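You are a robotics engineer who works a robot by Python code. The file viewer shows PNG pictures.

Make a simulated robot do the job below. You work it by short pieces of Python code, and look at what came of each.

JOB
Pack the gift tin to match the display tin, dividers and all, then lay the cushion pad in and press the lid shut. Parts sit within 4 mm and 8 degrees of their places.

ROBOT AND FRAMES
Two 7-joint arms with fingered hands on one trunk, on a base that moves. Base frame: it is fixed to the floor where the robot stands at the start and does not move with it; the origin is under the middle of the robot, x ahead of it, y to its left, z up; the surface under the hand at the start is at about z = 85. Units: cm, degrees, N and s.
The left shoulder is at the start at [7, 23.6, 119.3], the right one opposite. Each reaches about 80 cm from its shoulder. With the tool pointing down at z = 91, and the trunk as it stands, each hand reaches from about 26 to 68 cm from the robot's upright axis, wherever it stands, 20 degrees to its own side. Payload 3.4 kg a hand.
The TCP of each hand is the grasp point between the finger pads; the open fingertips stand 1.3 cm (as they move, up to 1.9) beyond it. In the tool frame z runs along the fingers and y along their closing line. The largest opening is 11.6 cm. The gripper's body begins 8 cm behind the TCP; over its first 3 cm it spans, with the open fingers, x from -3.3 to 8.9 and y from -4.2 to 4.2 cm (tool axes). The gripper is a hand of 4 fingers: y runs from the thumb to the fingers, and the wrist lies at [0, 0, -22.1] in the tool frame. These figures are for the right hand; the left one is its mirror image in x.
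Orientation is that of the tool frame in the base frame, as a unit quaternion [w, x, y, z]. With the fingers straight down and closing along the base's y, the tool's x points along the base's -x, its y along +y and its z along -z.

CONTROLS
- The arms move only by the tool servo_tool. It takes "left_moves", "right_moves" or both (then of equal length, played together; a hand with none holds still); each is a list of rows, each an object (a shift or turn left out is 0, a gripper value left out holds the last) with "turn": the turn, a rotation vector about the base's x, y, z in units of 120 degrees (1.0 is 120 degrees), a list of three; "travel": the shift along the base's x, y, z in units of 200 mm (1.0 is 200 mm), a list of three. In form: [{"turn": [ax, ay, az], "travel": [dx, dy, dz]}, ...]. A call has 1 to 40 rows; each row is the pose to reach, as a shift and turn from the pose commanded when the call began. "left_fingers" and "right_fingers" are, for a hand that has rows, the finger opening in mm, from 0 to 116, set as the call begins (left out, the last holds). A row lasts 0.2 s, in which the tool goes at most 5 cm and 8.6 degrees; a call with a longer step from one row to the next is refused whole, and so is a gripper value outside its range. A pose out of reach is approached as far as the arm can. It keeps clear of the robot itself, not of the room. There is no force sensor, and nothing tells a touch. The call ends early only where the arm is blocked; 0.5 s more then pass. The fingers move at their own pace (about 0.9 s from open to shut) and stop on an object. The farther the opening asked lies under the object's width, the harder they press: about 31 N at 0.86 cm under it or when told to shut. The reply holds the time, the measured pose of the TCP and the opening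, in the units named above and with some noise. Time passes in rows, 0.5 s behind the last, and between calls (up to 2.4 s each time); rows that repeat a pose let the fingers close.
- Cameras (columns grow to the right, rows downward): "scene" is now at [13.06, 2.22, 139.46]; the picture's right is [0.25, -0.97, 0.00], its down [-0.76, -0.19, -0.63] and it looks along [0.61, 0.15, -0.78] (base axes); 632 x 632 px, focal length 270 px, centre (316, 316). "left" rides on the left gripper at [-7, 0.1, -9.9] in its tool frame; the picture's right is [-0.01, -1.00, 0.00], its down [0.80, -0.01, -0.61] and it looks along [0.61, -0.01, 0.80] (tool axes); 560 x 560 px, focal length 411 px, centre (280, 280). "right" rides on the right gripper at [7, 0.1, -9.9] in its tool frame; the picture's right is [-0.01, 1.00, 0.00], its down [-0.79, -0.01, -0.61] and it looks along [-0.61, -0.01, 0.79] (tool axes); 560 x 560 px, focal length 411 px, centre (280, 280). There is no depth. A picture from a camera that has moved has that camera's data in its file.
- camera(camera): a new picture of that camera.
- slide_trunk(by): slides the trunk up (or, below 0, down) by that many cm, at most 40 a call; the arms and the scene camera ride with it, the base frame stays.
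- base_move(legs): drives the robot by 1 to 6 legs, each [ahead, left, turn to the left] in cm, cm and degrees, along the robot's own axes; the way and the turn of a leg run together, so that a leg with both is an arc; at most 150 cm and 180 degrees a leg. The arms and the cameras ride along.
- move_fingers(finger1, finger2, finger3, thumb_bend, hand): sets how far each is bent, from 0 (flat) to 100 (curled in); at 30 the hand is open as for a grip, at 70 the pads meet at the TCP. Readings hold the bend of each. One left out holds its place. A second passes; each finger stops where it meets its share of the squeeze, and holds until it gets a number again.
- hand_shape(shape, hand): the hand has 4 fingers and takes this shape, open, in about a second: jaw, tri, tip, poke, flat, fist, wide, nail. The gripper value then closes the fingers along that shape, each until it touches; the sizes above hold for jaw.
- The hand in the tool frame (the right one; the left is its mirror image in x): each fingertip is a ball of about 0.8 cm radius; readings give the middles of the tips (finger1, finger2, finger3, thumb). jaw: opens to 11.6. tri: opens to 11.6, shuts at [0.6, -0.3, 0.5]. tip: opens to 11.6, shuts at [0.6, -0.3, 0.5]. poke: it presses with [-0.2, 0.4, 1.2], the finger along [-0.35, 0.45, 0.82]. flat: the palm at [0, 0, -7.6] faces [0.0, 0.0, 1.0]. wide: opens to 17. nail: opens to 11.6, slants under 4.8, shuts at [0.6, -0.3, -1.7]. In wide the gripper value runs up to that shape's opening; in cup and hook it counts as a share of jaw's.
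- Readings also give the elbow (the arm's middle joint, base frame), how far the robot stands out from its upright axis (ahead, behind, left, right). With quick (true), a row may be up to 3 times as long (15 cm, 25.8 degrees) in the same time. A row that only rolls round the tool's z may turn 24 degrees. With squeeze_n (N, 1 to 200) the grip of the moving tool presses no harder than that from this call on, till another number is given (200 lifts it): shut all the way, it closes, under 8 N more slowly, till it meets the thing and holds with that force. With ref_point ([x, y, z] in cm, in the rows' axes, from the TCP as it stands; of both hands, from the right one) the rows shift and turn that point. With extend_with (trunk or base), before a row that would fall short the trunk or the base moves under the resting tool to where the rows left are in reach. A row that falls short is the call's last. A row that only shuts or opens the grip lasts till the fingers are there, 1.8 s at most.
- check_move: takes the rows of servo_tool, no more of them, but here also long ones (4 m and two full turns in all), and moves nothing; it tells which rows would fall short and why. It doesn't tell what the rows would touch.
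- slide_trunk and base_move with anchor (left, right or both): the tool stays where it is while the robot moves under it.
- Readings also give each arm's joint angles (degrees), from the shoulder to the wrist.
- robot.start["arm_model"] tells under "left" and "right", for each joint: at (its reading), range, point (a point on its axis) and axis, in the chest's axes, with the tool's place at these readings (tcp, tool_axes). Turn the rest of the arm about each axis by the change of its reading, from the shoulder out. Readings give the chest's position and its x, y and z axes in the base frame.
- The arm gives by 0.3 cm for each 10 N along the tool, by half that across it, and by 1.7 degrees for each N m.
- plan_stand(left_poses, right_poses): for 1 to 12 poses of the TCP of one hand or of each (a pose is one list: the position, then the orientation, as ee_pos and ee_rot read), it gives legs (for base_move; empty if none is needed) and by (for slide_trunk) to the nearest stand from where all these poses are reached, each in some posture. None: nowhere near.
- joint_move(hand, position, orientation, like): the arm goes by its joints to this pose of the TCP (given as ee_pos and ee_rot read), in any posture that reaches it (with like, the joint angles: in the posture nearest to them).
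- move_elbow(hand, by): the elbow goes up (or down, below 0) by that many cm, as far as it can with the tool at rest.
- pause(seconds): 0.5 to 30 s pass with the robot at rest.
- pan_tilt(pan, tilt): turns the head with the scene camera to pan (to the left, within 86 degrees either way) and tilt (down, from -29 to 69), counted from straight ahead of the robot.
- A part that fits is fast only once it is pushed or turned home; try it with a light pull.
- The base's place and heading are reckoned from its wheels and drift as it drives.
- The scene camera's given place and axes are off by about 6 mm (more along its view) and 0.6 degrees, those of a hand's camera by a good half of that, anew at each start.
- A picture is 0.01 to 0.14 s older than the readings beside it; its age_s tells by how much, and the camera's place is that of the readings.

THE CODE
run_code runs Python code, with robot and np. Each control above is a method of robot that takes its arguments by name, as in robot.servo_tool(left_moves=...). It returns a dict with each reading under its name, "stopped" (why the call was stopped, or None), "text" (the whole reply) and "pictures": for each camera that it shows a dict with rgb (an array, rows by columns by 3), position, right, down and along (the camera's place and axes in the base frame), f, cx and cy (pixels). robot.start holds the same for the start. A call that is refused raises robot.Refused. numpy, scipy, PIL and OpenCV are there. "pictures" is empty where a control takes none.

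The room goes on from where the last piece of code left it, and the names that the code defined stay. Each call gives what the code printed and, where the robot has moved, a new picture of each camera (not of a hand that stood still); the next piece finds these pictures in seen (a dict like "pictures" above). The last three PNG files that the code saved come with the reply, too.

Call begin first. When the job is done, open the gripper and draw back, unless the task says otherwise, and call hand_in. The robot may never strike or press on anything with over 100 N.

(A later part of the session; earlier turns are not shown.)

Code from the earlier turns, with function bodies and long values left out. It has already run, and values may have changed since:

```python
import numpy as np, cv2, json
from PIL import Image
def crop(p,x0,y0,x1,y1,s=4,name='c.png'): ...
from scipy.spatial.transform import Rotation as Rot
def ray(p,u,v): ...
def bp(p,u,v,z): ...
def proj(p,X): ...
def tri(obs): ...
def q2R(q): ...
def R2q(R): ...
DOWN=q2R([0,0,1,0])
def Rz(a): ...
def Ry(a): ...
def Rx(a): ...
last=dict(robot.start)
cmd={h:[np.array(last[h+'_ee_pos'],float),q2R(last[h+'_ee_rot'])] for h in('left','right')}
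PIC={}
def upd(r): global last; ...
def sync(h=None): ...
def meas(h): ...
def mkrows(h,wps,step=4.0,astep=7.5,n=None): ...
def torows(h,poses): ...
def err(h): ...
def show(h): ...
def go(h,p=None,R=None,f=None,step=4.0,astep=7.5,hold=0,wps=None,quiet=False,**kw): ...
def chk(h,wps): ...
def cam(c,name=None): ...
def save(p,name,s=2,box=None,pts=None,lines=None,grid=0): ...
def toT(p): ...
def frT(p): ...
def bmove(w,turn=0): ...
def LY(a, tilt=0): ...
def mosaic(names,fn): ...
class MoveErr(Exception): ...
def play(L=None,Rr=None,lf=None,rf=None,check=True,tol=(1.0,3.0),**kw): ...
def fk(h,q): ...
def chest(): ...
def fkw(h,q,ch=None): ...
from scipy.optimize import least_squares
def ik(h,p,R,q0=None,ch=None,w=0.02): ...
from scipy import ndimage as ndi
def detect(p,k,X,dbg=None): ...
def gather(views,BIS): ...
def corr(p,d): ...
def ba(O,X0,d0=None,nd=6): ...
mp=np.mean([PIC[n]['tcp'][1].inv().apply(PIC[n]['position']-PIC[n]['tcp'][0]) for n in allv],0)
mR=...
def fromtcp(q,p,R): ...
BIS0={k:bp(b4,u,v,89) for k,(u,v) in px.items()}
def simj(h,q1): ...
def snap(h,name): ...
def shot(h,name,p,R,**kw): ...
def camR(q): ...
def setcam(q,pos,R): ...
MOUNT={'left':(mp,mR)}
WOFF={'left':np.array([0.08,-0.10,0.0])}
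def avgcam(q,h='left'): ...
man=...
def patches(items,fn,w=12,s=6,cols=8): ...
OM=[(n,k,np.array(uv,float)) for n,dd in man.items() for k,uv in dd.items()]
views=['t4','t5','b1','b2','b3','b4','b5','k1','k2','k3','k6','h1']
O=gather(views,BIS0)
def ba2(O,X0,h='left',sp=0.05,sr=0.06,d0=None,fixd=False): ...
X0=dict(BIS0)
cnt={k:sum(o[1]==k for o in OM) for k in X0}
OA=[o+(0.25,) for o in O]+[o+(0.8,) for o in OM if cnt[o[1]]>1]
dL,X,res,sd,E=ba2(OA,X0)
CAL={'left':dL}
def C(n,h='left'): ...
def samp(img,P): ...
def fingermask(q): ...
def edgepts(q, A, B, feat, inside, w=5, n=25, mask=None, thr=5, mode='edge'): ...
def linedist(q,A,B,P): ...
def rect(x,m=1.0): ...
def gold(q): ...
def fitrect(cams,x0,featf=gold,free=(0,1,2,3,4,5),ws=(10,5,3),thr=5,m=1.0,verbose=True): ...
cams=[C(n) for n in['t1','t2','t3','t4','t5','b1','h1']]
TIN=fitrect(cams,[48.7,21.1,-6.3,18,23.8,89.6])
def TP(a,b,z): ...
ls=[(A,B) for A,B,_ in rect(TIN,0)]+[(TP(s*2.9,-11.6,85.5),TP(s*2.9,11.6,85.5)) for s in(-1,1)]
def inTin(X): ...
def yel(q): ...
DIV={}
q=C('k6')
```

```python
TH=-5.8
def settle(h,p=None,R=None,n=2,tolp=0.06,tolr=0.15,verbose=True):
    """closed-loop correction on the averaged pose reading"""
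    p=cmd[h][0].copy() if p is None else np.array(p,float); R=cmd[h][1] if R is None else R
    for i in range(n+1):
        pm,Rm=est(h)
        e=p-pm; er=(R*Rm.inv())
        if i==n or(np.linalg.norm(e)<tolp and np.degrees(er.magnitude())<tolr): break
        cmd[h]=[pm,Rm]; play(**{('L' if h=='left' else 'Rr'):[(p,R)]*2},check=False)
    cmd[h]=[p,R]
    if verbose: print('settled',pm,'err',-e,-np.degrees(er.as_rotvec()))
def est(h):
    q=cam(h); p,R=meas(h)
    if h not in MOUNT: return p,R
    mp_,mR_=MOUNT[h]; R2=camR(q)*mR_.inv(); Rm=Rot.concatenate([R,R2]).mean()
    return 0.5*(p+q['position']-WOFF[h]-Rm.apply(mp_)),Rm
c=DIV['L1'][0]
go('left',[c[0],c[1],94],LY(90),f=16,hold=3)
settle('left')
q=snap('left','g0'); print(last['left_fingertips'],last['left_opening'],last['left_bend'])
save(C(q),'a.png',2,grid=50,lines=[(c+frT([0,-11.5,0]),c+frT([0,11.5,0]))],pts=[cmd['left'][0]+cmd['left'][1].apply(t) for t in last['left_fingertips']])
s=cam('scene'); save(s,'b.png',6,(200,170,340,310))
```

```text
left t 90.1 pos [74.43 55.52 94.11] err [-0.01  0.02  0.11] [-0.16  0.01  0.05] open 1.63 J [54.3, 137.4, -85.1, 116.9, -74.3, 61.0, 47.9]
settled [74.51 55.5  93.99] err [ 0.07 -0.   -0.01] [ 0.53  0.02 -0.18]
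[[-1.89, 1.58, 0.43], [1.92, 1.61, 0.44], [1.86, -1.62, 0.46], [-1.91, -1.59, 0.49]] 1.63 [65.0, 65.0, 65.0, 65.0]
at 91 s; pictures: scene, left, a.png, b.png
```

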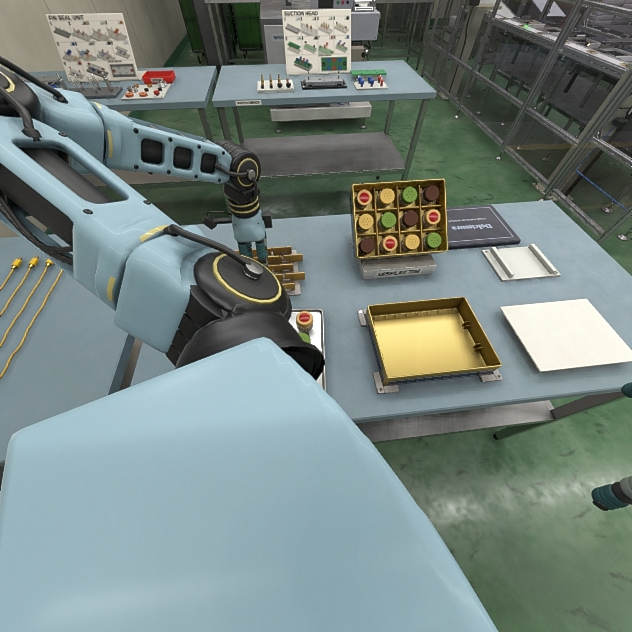

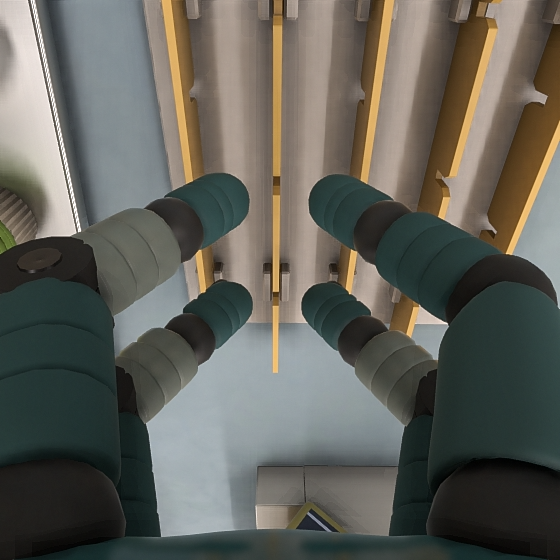

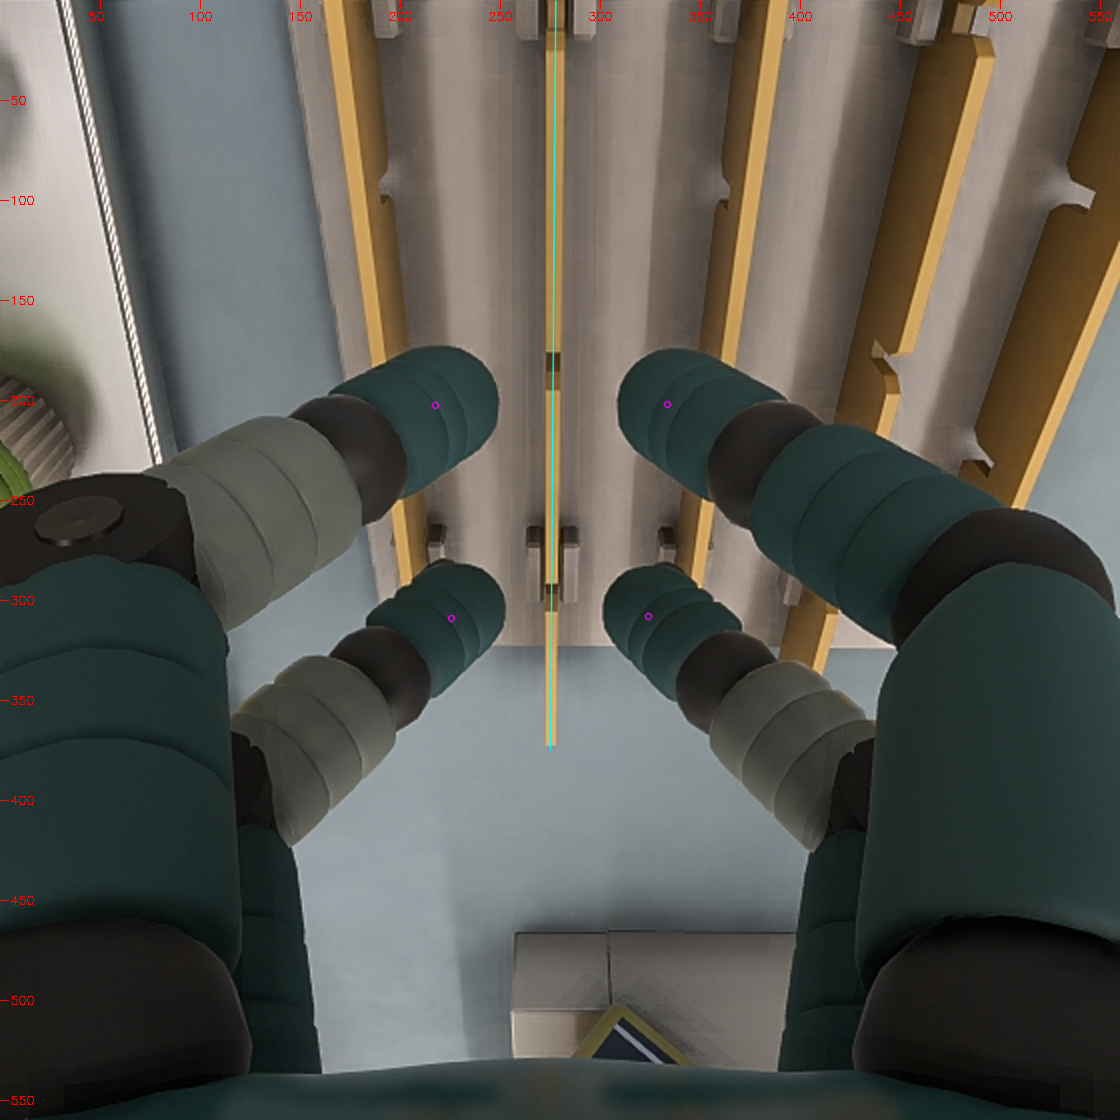

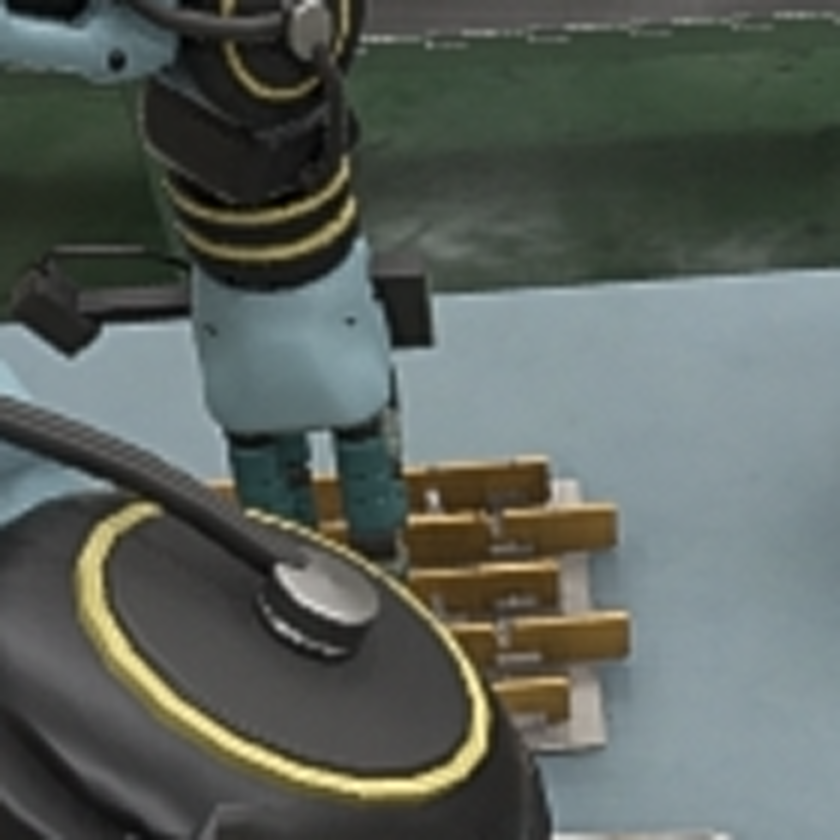

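```python
def grip(h,f,sq=None,n=4):
    kw={} if sq is None else dict(squeeze_n=sq)
    r=play(**{('L' if h=='left' else 'Rr'):[(cmd[h][0],cmd[h][1])]*n,('lf' if h=='left' else 'rf'):f},check=False,**kw)
    print('open',last[h+'_opening'],'tips',last[h+'_fingertips'],'err',*err(h))
    return r
go('left',[c[0],c[1],89.8],None,f=12,hold=2,step=2)
settle('left',n=1)
go('left',[c[0],c[1],87.7],None,hold=2,step=1)
q=snap('left','g1')
grip('left',0,12,n=6)
q2=snap('left','g2')
mosaic(['g1','g2'],'a.png')
```

```text
left t 92.2 pos [74.6  55.38 89.62] err [ 0.16 -0.12 -0.18] [ 0.41  0.06 -0.2 ] open 1.18 J [52.5, 131.9, -90.6, 115.1, -78.0, 54.2, 50.2]
settled [74.23 55.61 89.89] err [-0.21  0.1   0.09] [-0.07 -0.35  0.25]
left t 93.9 pos [74.35 55.53 87.75] err [-0.09  0.03  0.05] [ 0.15 -0.17  0.21] open 1.18 J [53.8, 130.2, -94.4, 114.5, -80.4, 51.2, 51.5]
open 0.02 tips [[-1.86, 0.83, 0.44], [1.8, 0.82, 0.36], [1.88, -0.63, 0.41], [-1.87, -0.61, 0.46]] err [-0.06  0.01  0.06] [-0.18 -0.32  0.12]
at 96 s; pictures: scene, left, a.png
```

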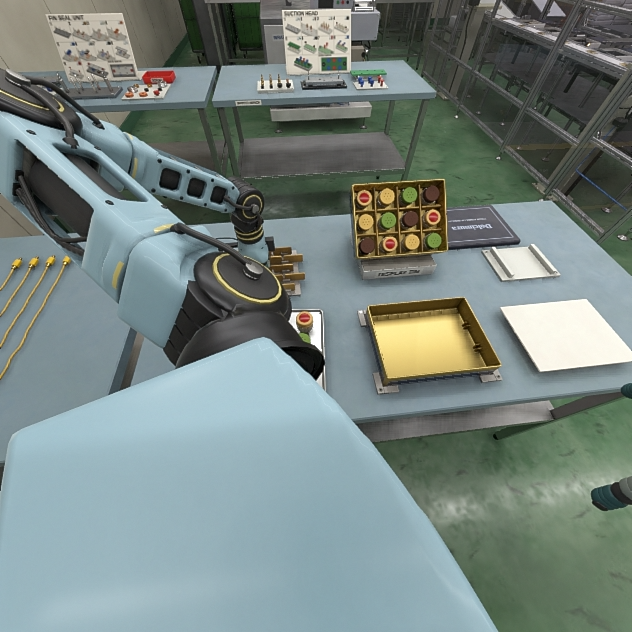

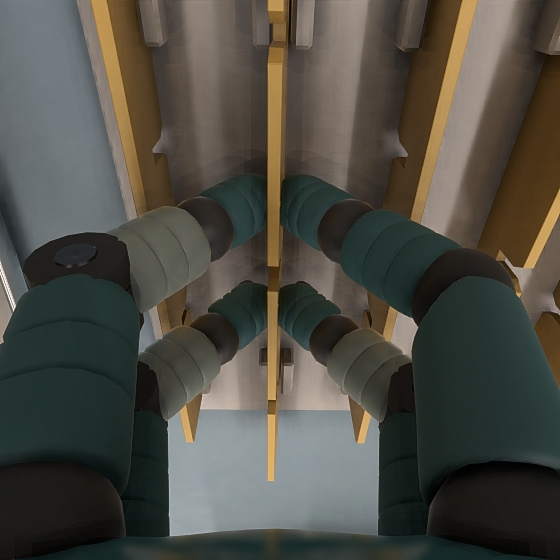

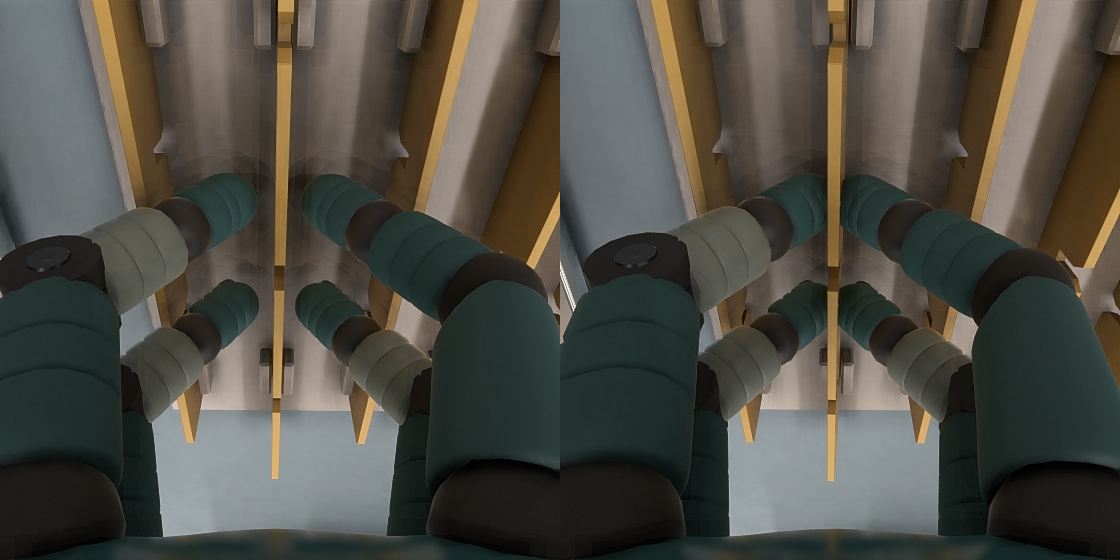

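```python
go('left',[c[0],c[1],90.2],None,step=.8)
go('left',[c[0],c[1],96],None,step=2,hold=2)
q=snap('left','g3'); print(last['left_fingertips'])
save(q,'a.png',3,(200,0,360,500),grid=20)
r=cam('right'); save(r,'b.png',5,(170,400,370,550))
```

```text
left t 96.9 pos [74.38 55.46 90.2 ] err [-0.06 -0.04  0.  ] [-0.02 -0.32  0.21] open 0.02 J [53.6, 133.3, -90.6, 116.1, -78.2, 54.6, 50.5]
left t 98.0 pos [74.25 55.45 96.19] err [-0.19 -0.05  0.19] [-0.1  -0.4   0.21] open 0.02 J [54.6, 139.5, -81.9, 118.0, -72.9, 63.9, 47.9]
[[-1.86, 0.83, 0.44], [1.8, 0.82, 0.36], [1.88, -0.63, 0.41], [-1.87, -0.61, 0.46]]
at 98 s; pictures: scene, left, a.png, b.png
```

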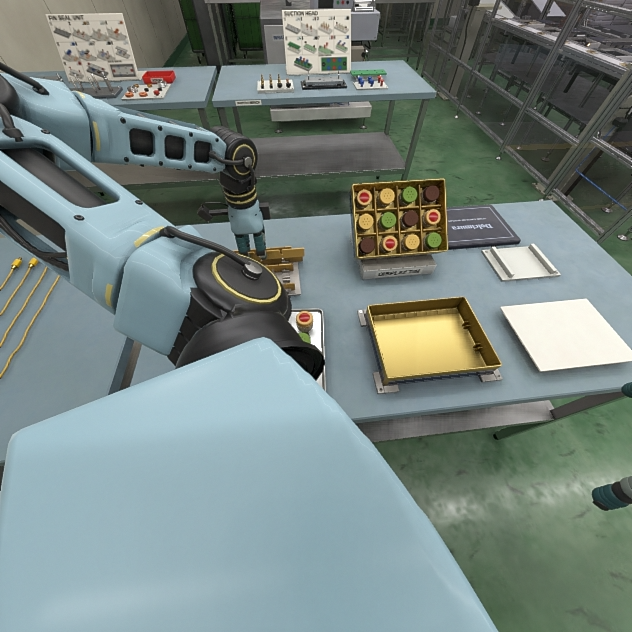

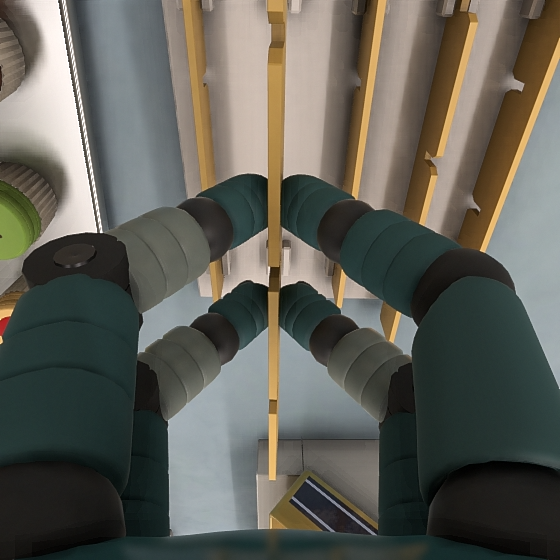

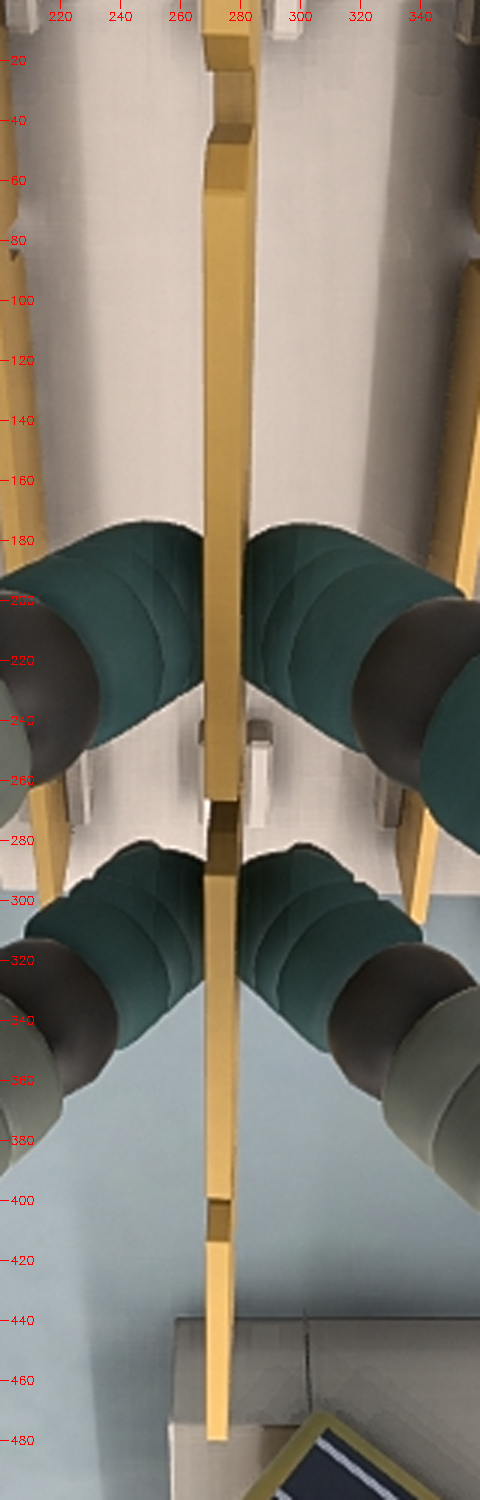

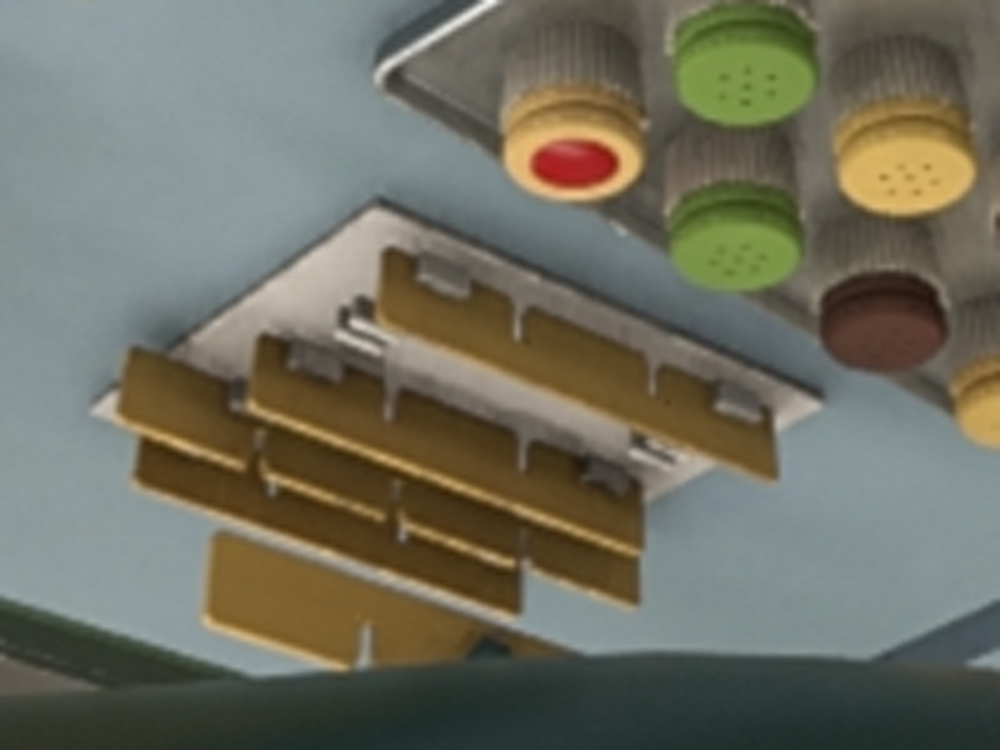

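```python
def toolcam(q,h='left'):
    return corr(setcam(q,*MOUNT[h]),CAL[h])
tc=toolcam(PIC['g3'])
for u,v,z in[(275.5,63,-.35),(274,266,-.35),(273.5,292,-.35),(272.7,399,-.35),(272.6,414,-.35),(272.2,480,-.35),(275.5,11,-.35),(277.5,33,1.0),(287,5,2.35),(285.7,40,2.35),(283,170,2.35),(279,380,2.35)]:
    print((u,v),bp(tc,u,v,z))
save(PIC['g3'],'a.png',8,(240,0,320,130),grid=10)
save(PIC['g3'],'b.png',8,(240,350,320,490),grid=10)
```

```text
(275.5, 63) [-5.44  0.1  -0.35]
(274, 266) [-0.35  0.1  -0.35]
(273.5, 292) [ 0.58  0.11 -0.35]
(272.7, 399) [ 5.63  0.11 -0.35]
(272.6, 414) [ 6.55  0.11 -0.35]
(272.2, 480) [11.55  0.11 -0.35]
(275.5, 11) [-6.33  0.11 -0.35]
(277.5, 33) [-5.83  0.07  1.  ]
(287, 5) [-6.28 -0.15  2.35]
(285.7, 40) [-5.53 -0.13  2.35]
(283, 170) [-2.06 -0.13  2.35]
(279, 380) [ 7.87 -0.15  2.35]
at 98 s; pictures: a.png, b.png
```

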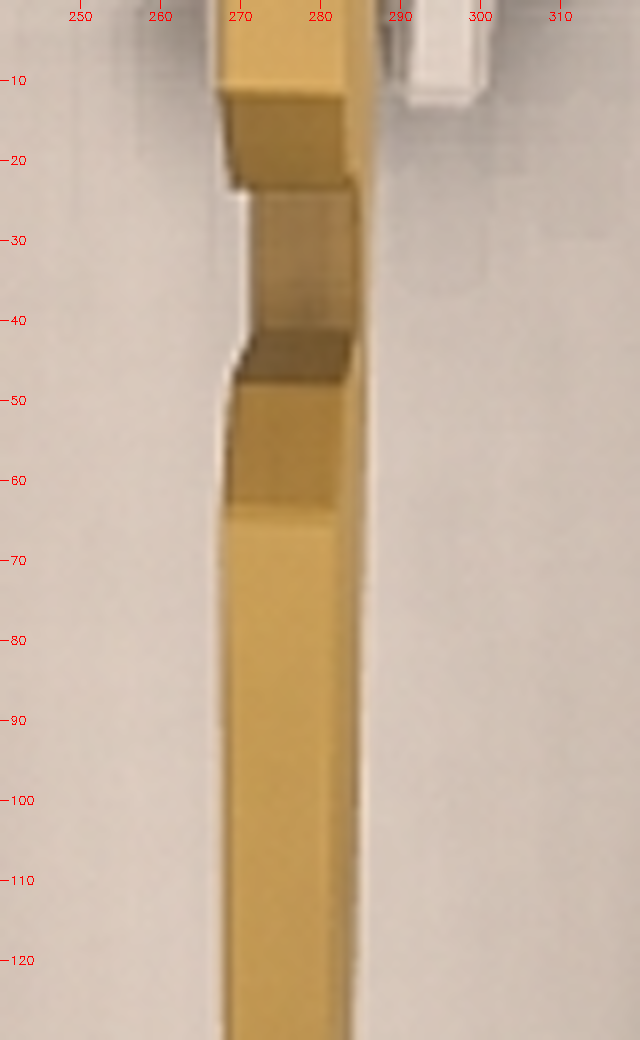

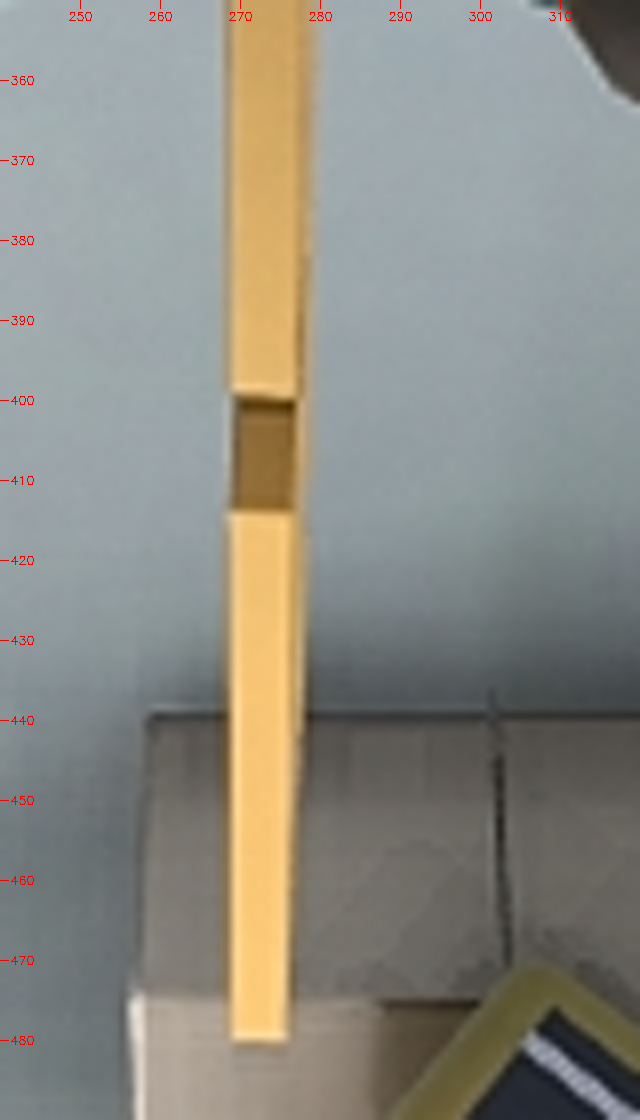

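```python
print('display stand corners',bp(C('h1'),253,252,85.1),bp(C('h1'),388,252,85.1))
def toolpose(objp,objR,inp,inR):
    R=objR*inR.inv(); return np.array(objp)-R.apply(inp),R
# object frame = tool-like frame at the middle of the divider's top face
INH=(np.array([0.08,0.11,-0.35]),Rx(2.0))
p,R=toolpose(TP(2.98,0,94.5),Rz(90+TIN[2])*DOWN,*INH); print(p,INH[1].apply([0,0,2.7]))
go('left',wps=[([62,42,97],None),([53,28,97],None),(p,R)],step=3,hold=3)
q=snap('left','g4'); qc=C(q)
T2=fitrect([qc],TIN,free=(0,1,2),ws=(8,4,3)); print(T2-TIN)
def divlines(L,H=2.7,h='left',pose=None):
    pm,Rm=pose or est(h); o=pm+Rm.apply(INH[0]); Ro=Rm*INH[1]; T=lambda *a:o+Ro.apply(a)
    return [(T(-L/2,0,0),T(L/2,0,0)),(T(-L/2,0,H),T(L/2,0,H))]
print([inTin(x) for l in divlines(23.05) for x in l])
save(qc,'a.png',2,grid=50,lines=[(A,B) for A,B,_ in rect(TIN,0)],pts=[TP(s*2.98,-10.75,85.4) for s in(-1,1)])
```

```text
display stand corners [70.01 28.78 85.1 ] [88.2  26.92 85.1 ]
[51.39 20.75 94.15] [ 0.   -0.09  2.7 ]
left t 101.9 pos [51.08 20.89 94.33] err [-0.31  0.14  0.18] [-0.1  -0.05  0.32] open 0.02 J [50.4, 57.5, -47.6, 109.4, -105.3, 102.4, 114.0]
[(1, 11, -0.0), (2, 12, -0.0)]
[-0.01  0.06  0.07  0.    0.    0.  ]
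[array([ 2.63, 11.56, 94.68]), array([  2.74, -11.49,  94.71]), array([ 2.63, 11.55, 91.98]), array([  2.74, -11.5 ,  92.01])]
at 102 s; pictures: scene, left, a.png
```

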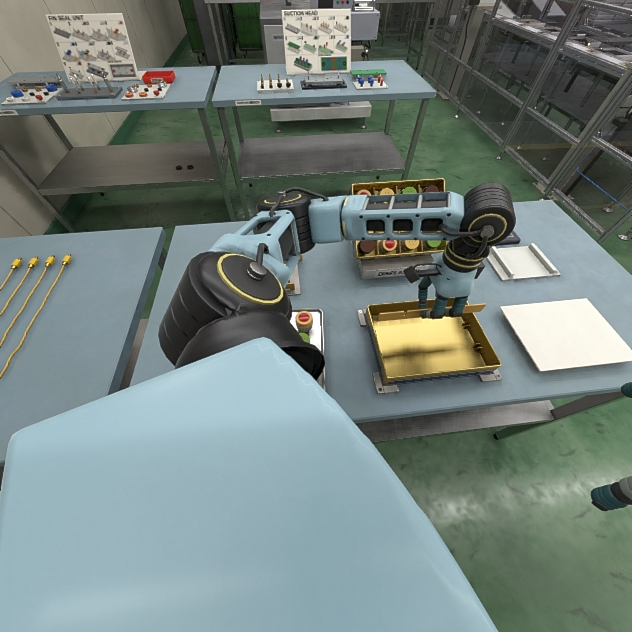

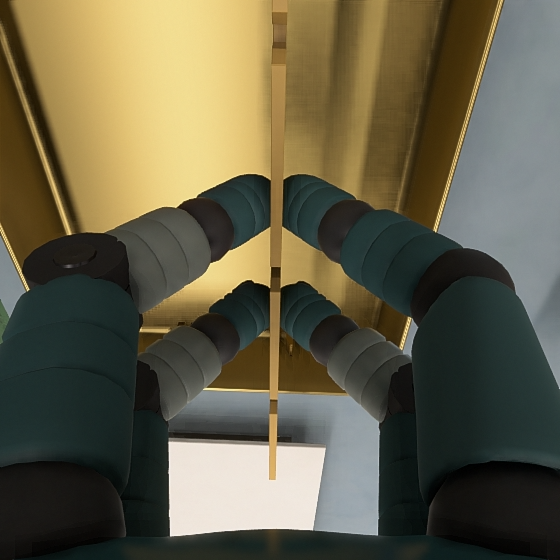

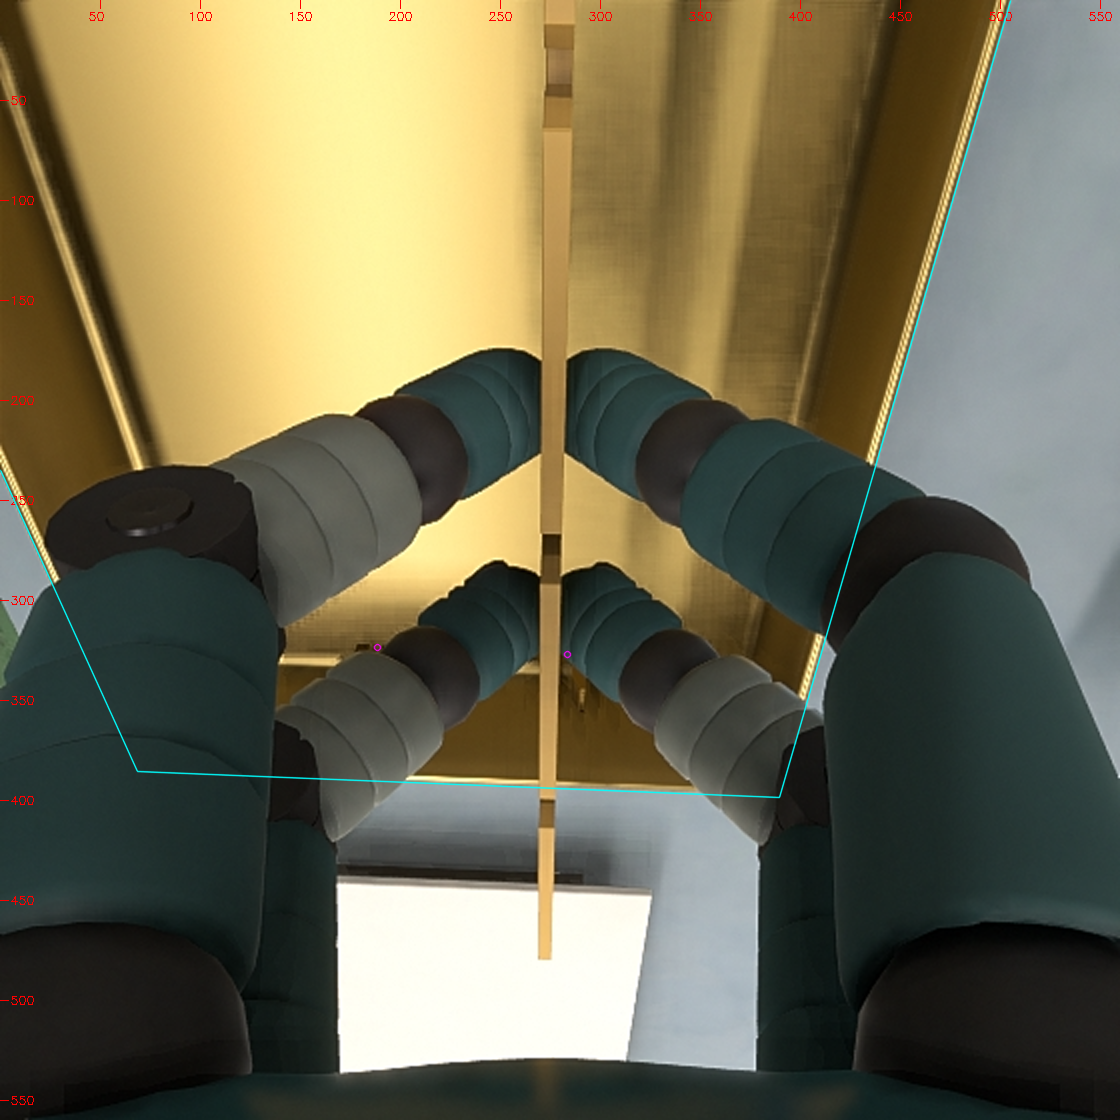

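```python
print(last['left_elbow'],last['left_fingertips'])
def strip(q,fn):
    ims=[]
    for y0 in(0,140,245,370):
        save(q,'tmp.png',8,(258,y0,298,y0+120),grid=10); ims.append(np.array(Image.open('tmp.png')))
    Image.fromarray(np.hstack(ims)).save(fn)
strip(PIC['g4'],'a.png')
for u,v,z in[(279.3,12,-.35),(278.6,63,-.35),(275.4,266,-.35),(273,414,-.35),(272.2,480,-.35),(279.5,33,1.0)]:
    print((u,v),bp(tc,u,v,z))
```

```text
[63.96, 48.25, 110.61] [[-1.9, 0.65, 0.33], [1.83, 0.7, 0.34], [1.88, -0.63, 0.41], [-1.87, -0.61, 0.46]]
(279.3, 12) [-6.32  0.04 -0.35]
(278.6, 63) [-5.44  0.04 -0.35]
(275.4, 266) [-0.35  0.06 -0.35]
(273, 414) [ 6.55  0.1  -0.35]
(272.2, 480) [11.55  0.11 -0.35]
(279.5, 33) [-5.83  0.03  1.  ]
at 102 s; pictures: tmp.png, a.png
```

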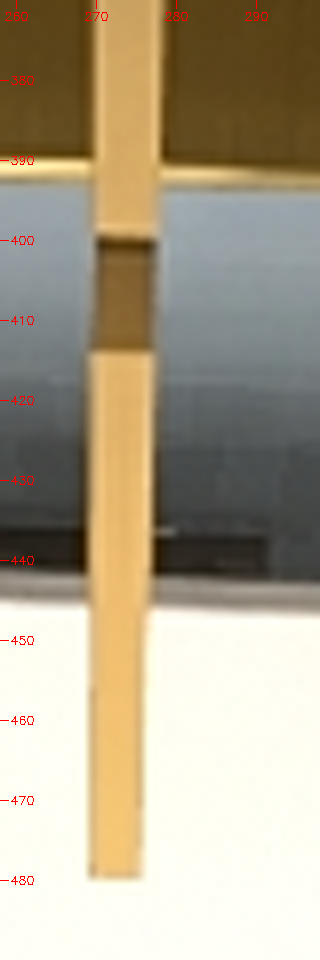

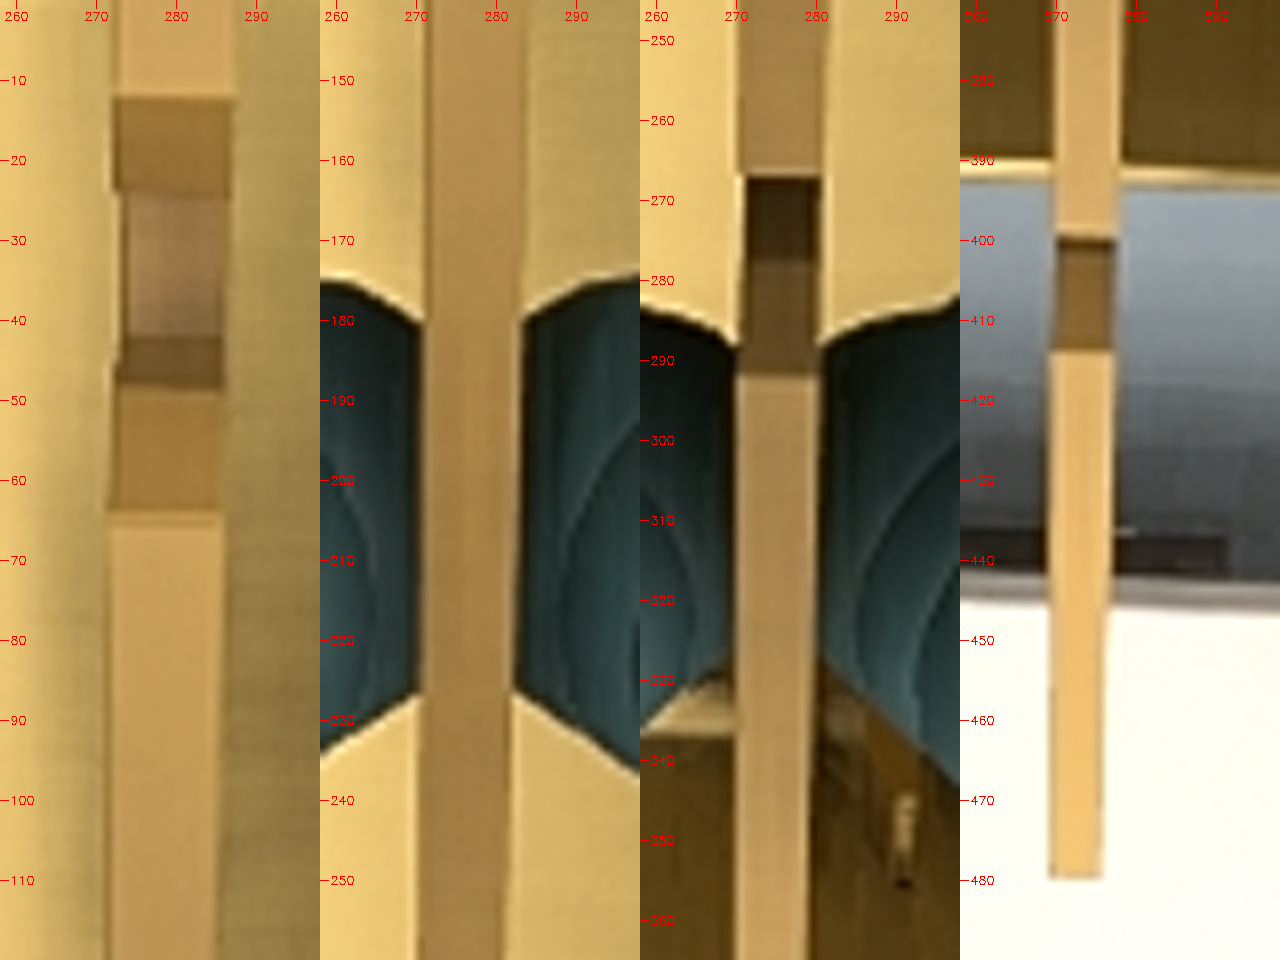

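```python
INH=(np.array([0.08,0.06,-0.35]),Rz(0.2)*Rx(0.5))
def tinpose(h='left',name='cur',verbose=False):
    """tool pose, shifted so that the tin seen in this picture lies at TIN"""
    q=snap(h,name); qc=corr(avgcam(q,h),CAL[h]); pm,Rm=est(h)
    try:
        T2=fitrect([qc],TIN,free=(0,1,2),ws=(8,4,3),verbose=verbose)
    except Exception as e:
        print('fit failed',e); T2=TIN.copy()
    d=T2-TIN
    if np.abs(d[:2]).max()>.35 or abs(d[2])>.8: print('odd fit',d); T2=TIN.copy()
    dR=Rz(TIN[2]-T2[2]); c1=np.r_[TIN[:2],0]; c2=np.r_[T2[:2],0]
    return c1+dR.apply(pm-c2),dR*Rm,d[:3]
def align(p,R,h='left',n=3,tolp=.07,tolr=.25,gain=.8,step=1.5):
    go(h,p,R,hold=3,step=step,quiet=True)
    for i in range(n+1):
        pm,Rm,d=tinpose(h); e=p-pm; er=(R*Rm.inv()).as_rotvec()
        print('  align',i,'err',-e,-np.degrees(er),'fit',d)
        if i==n or(np.linalg.norm(e[:2])<tolp and abs(e[2])<2*tolp and np.degrees(np.linalg.norm(er))<tolr*2 and abs(np.degrees(er[2]))<tolr): break
        cmd[h]=[p-gain*e,Rot.from_rotvec(-gain*er)*R]; play(**{('L' if h=='left' else 'Rr'):[(p,R)]*4},check=False)
    return pm,Rm
OR=Rz(90+TIN[2])*DOWN
ps=align(*toolpose(TP(2.98,0,92.8),OR,*INH)); print([inTin(x) for l in divlines(23.05,pose=ps) for x in l])
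ps=align(*toolpose(TP(2.98,0,90.0),OR,*INH),step=.8); print([inTin(x) for l in divlines(23.05,pose=ps) for x in l]); show('left')
save(PIC['cur'],'a.png',5,(180,330,380,510),grid=20)
r=cam('right'); save(r,'b.png',4,(40,160,300,410))
```

```text
align 0 err [-0.1  -0.03  0.17] [-0.21 -0.04 -0.01] fit [-0.09  0.15  0.07]
  align 1 err [-0.11  0.13  0.08] [-0.09 -0.05  0.06] fit [-0.11  0.05  0.04]
  align 2 err [ 0.04 -0.05 -0.06] [-0.1  -0.09  0.03] fit [-0.06  0.05  0.07]
[array([ 3.02, 11.48, 92.72]), array([  3.03, -11.57,  92.75]), array([ 3.02, 11.48, 90.02]), array([  3.03, -11.57,  90.05])]
  align 0 err [ 0.18 -0.07 -0.03] [-0.08 -0.09 -0.03] fit [-0.06 -0.01  0.07]
  align 1 err [ 0.01 -0.18 -0.06] [-0.1  -0.07 -0.05] fit [-0.07  0.08  0.1 ]
  align 2 err [-0.05  0.08 -0.02] [ 0.37 -0.12 -0.06] fit [-0.02  0.04  0.15]
  align 3 err [-0.06  0.18  0.07] [-0.16 -0.01  0.01] fit [-0.05 -0.17  0.06]
[array([ 2.89, 11.7 , 90.03]), array([  2.9 , -11.35,  90.1 ]), array([ 2.9 , 11.69, 87.33]), array([  2.9 , -11.36,  87.4 ])]
left t 109.0 pos [51.39 20.77 89.66] err [0.04 0.02 0.01] [-0.19 -0.    0.04] open 0.02 J [46.2, 57.3, -50.7, 108.2, -110.6, 96.7, 113.2]
at 109 s; pictures: scene, left, a.png, b.png
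```

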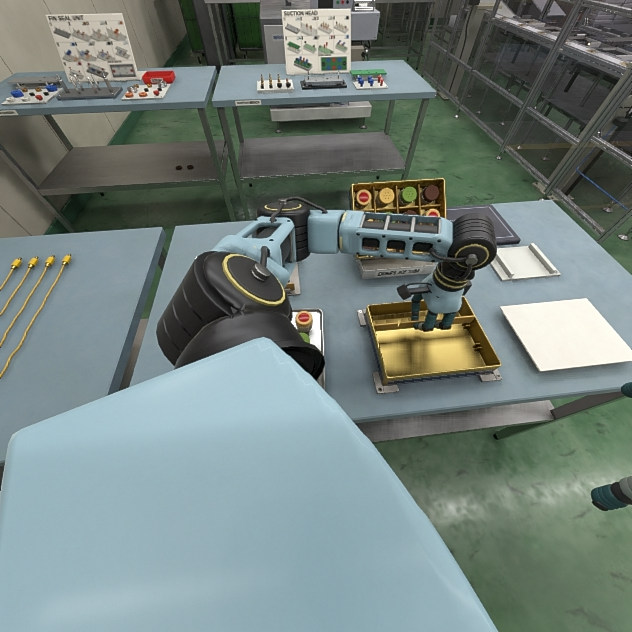

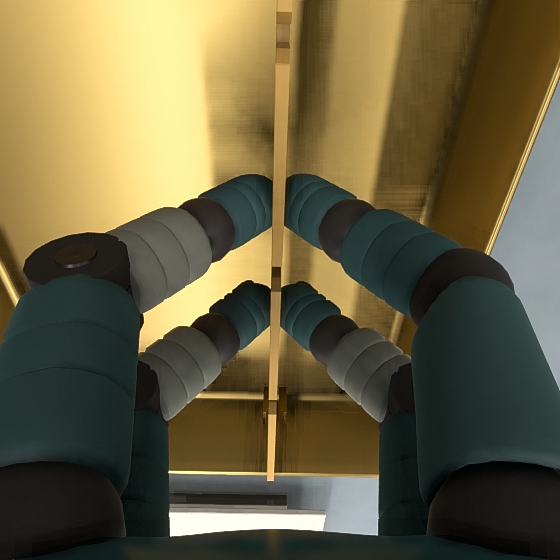

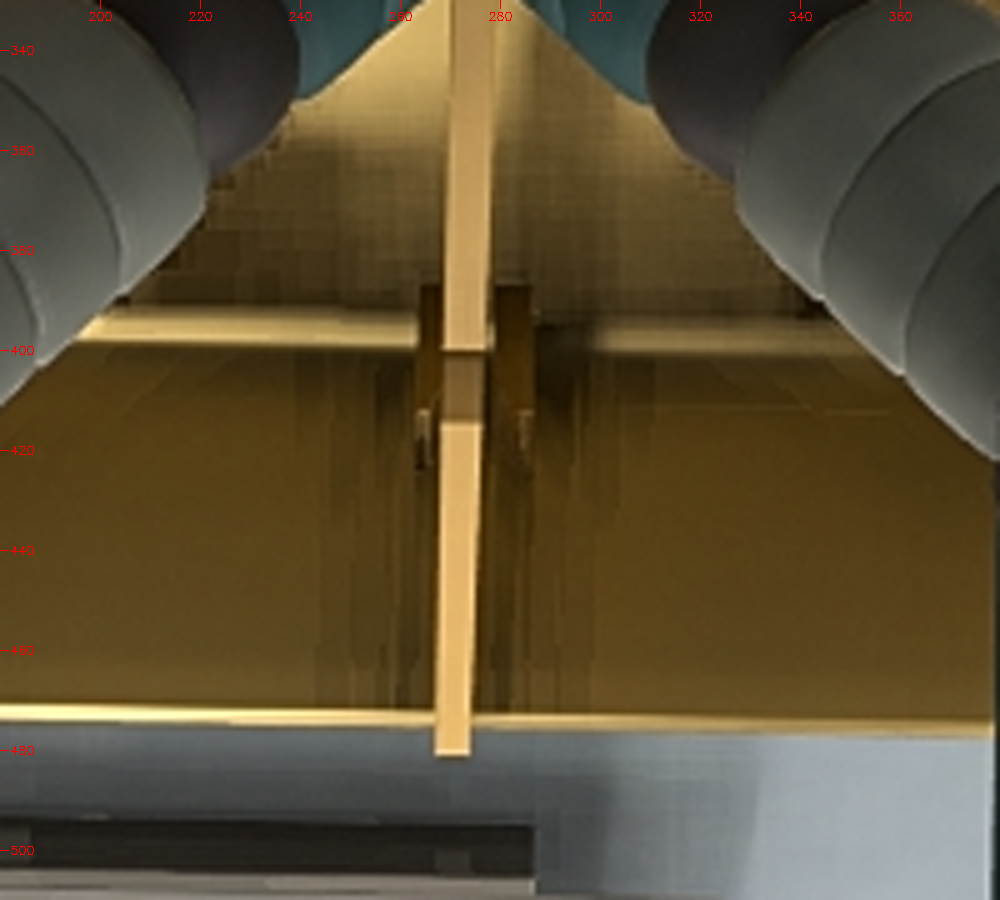

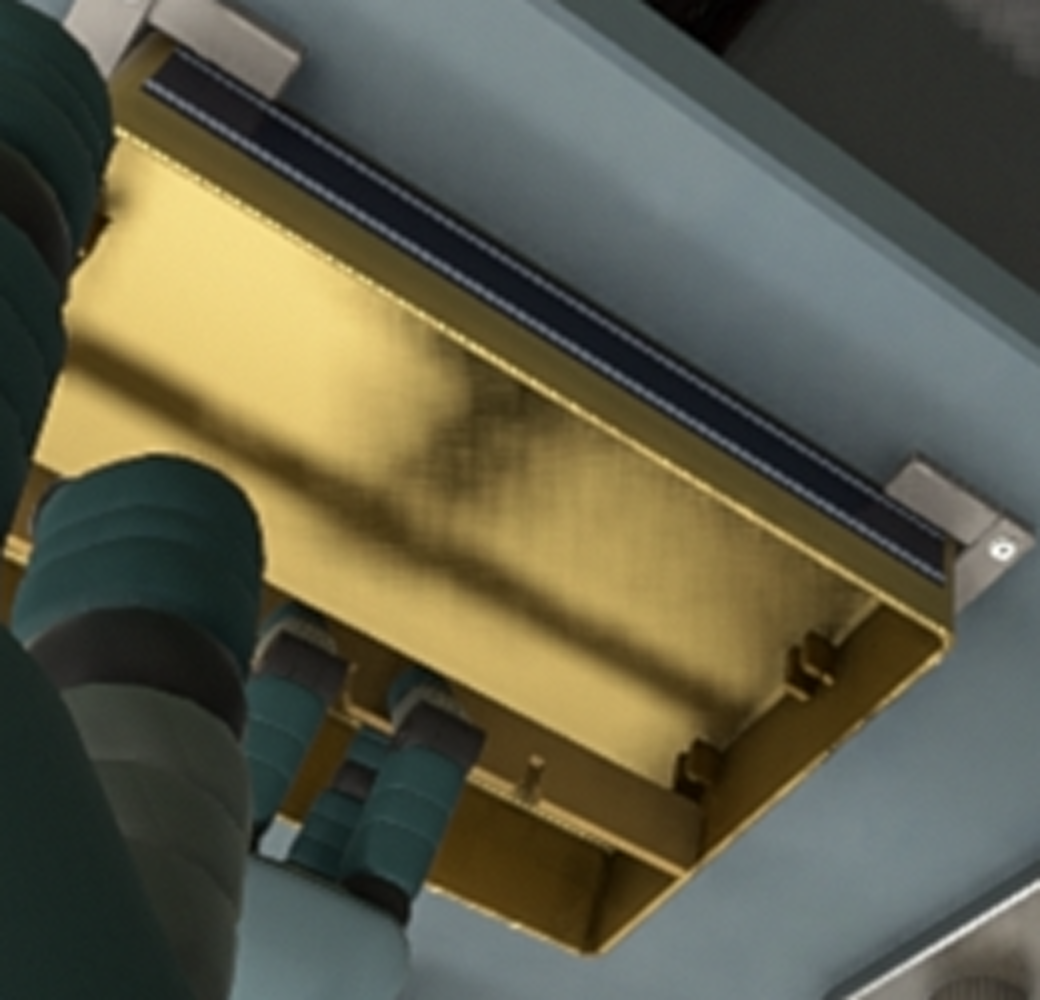

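```python
INH=(np.array([0.08,0.04,-0.35]),Rz(0.7)*Rx(0.3))
p,R=toolpose(TP(3.0,-0.05,89.3),OR,*INH); go('left',p,R,step=.5,hold=1)
p,R=toolpose(TP(3.0,-0.05,88.25),OR,*INH); go('left',p,R,step=.35,hold=2)
ps=tinpose(); print(ps[2],[inTin(x) for l in divlines(23.05,pose=ps[:2]) for x in l]); print(last['left_fingertips'])
save(PIC['cur'],'a.png',5,(180,350,380,530),grid=20)
r=cam('right'); save(r,'b.png',6,(130,290,300,410))
```

```text
left t 109.8 pos [51.3  20.85 89.  ] err [-0.05  0.15  0.05] [-0.    0.35  0.02] open 0.02 J [45.6, 57.0, -51.1, 107.7, -111.2, 95.9, 113.5]
left t 111.1 pos [51.3  20.81 87.8 ] err [-0.05  0.11 -0.1 ] [-0.    0.35  0.02] open 0.02 J [44.7, 56.9, -51.6, 107.1, -112.1, 94.6, 113.1]
odd fit [-9.04  1.03  0.1   0.    0.    0.  ]
[-9.04  1.03  0.1 ] [array([ 2.9 , 11.52, 88.23]), array([  2.92, -11.53,  88.24]), array([ 2.89, 11.52, 85.53]), array([  2.9 , -11.53,  85.54])]
[[-1.9, 0.65, 0.33], [1.83, 0.7, 0.34], [1.88, -0.63, 0.41], [-1.83, -0.69, 0.52]]
at 111 s; pictures: scene, left, a.png, b.png
```

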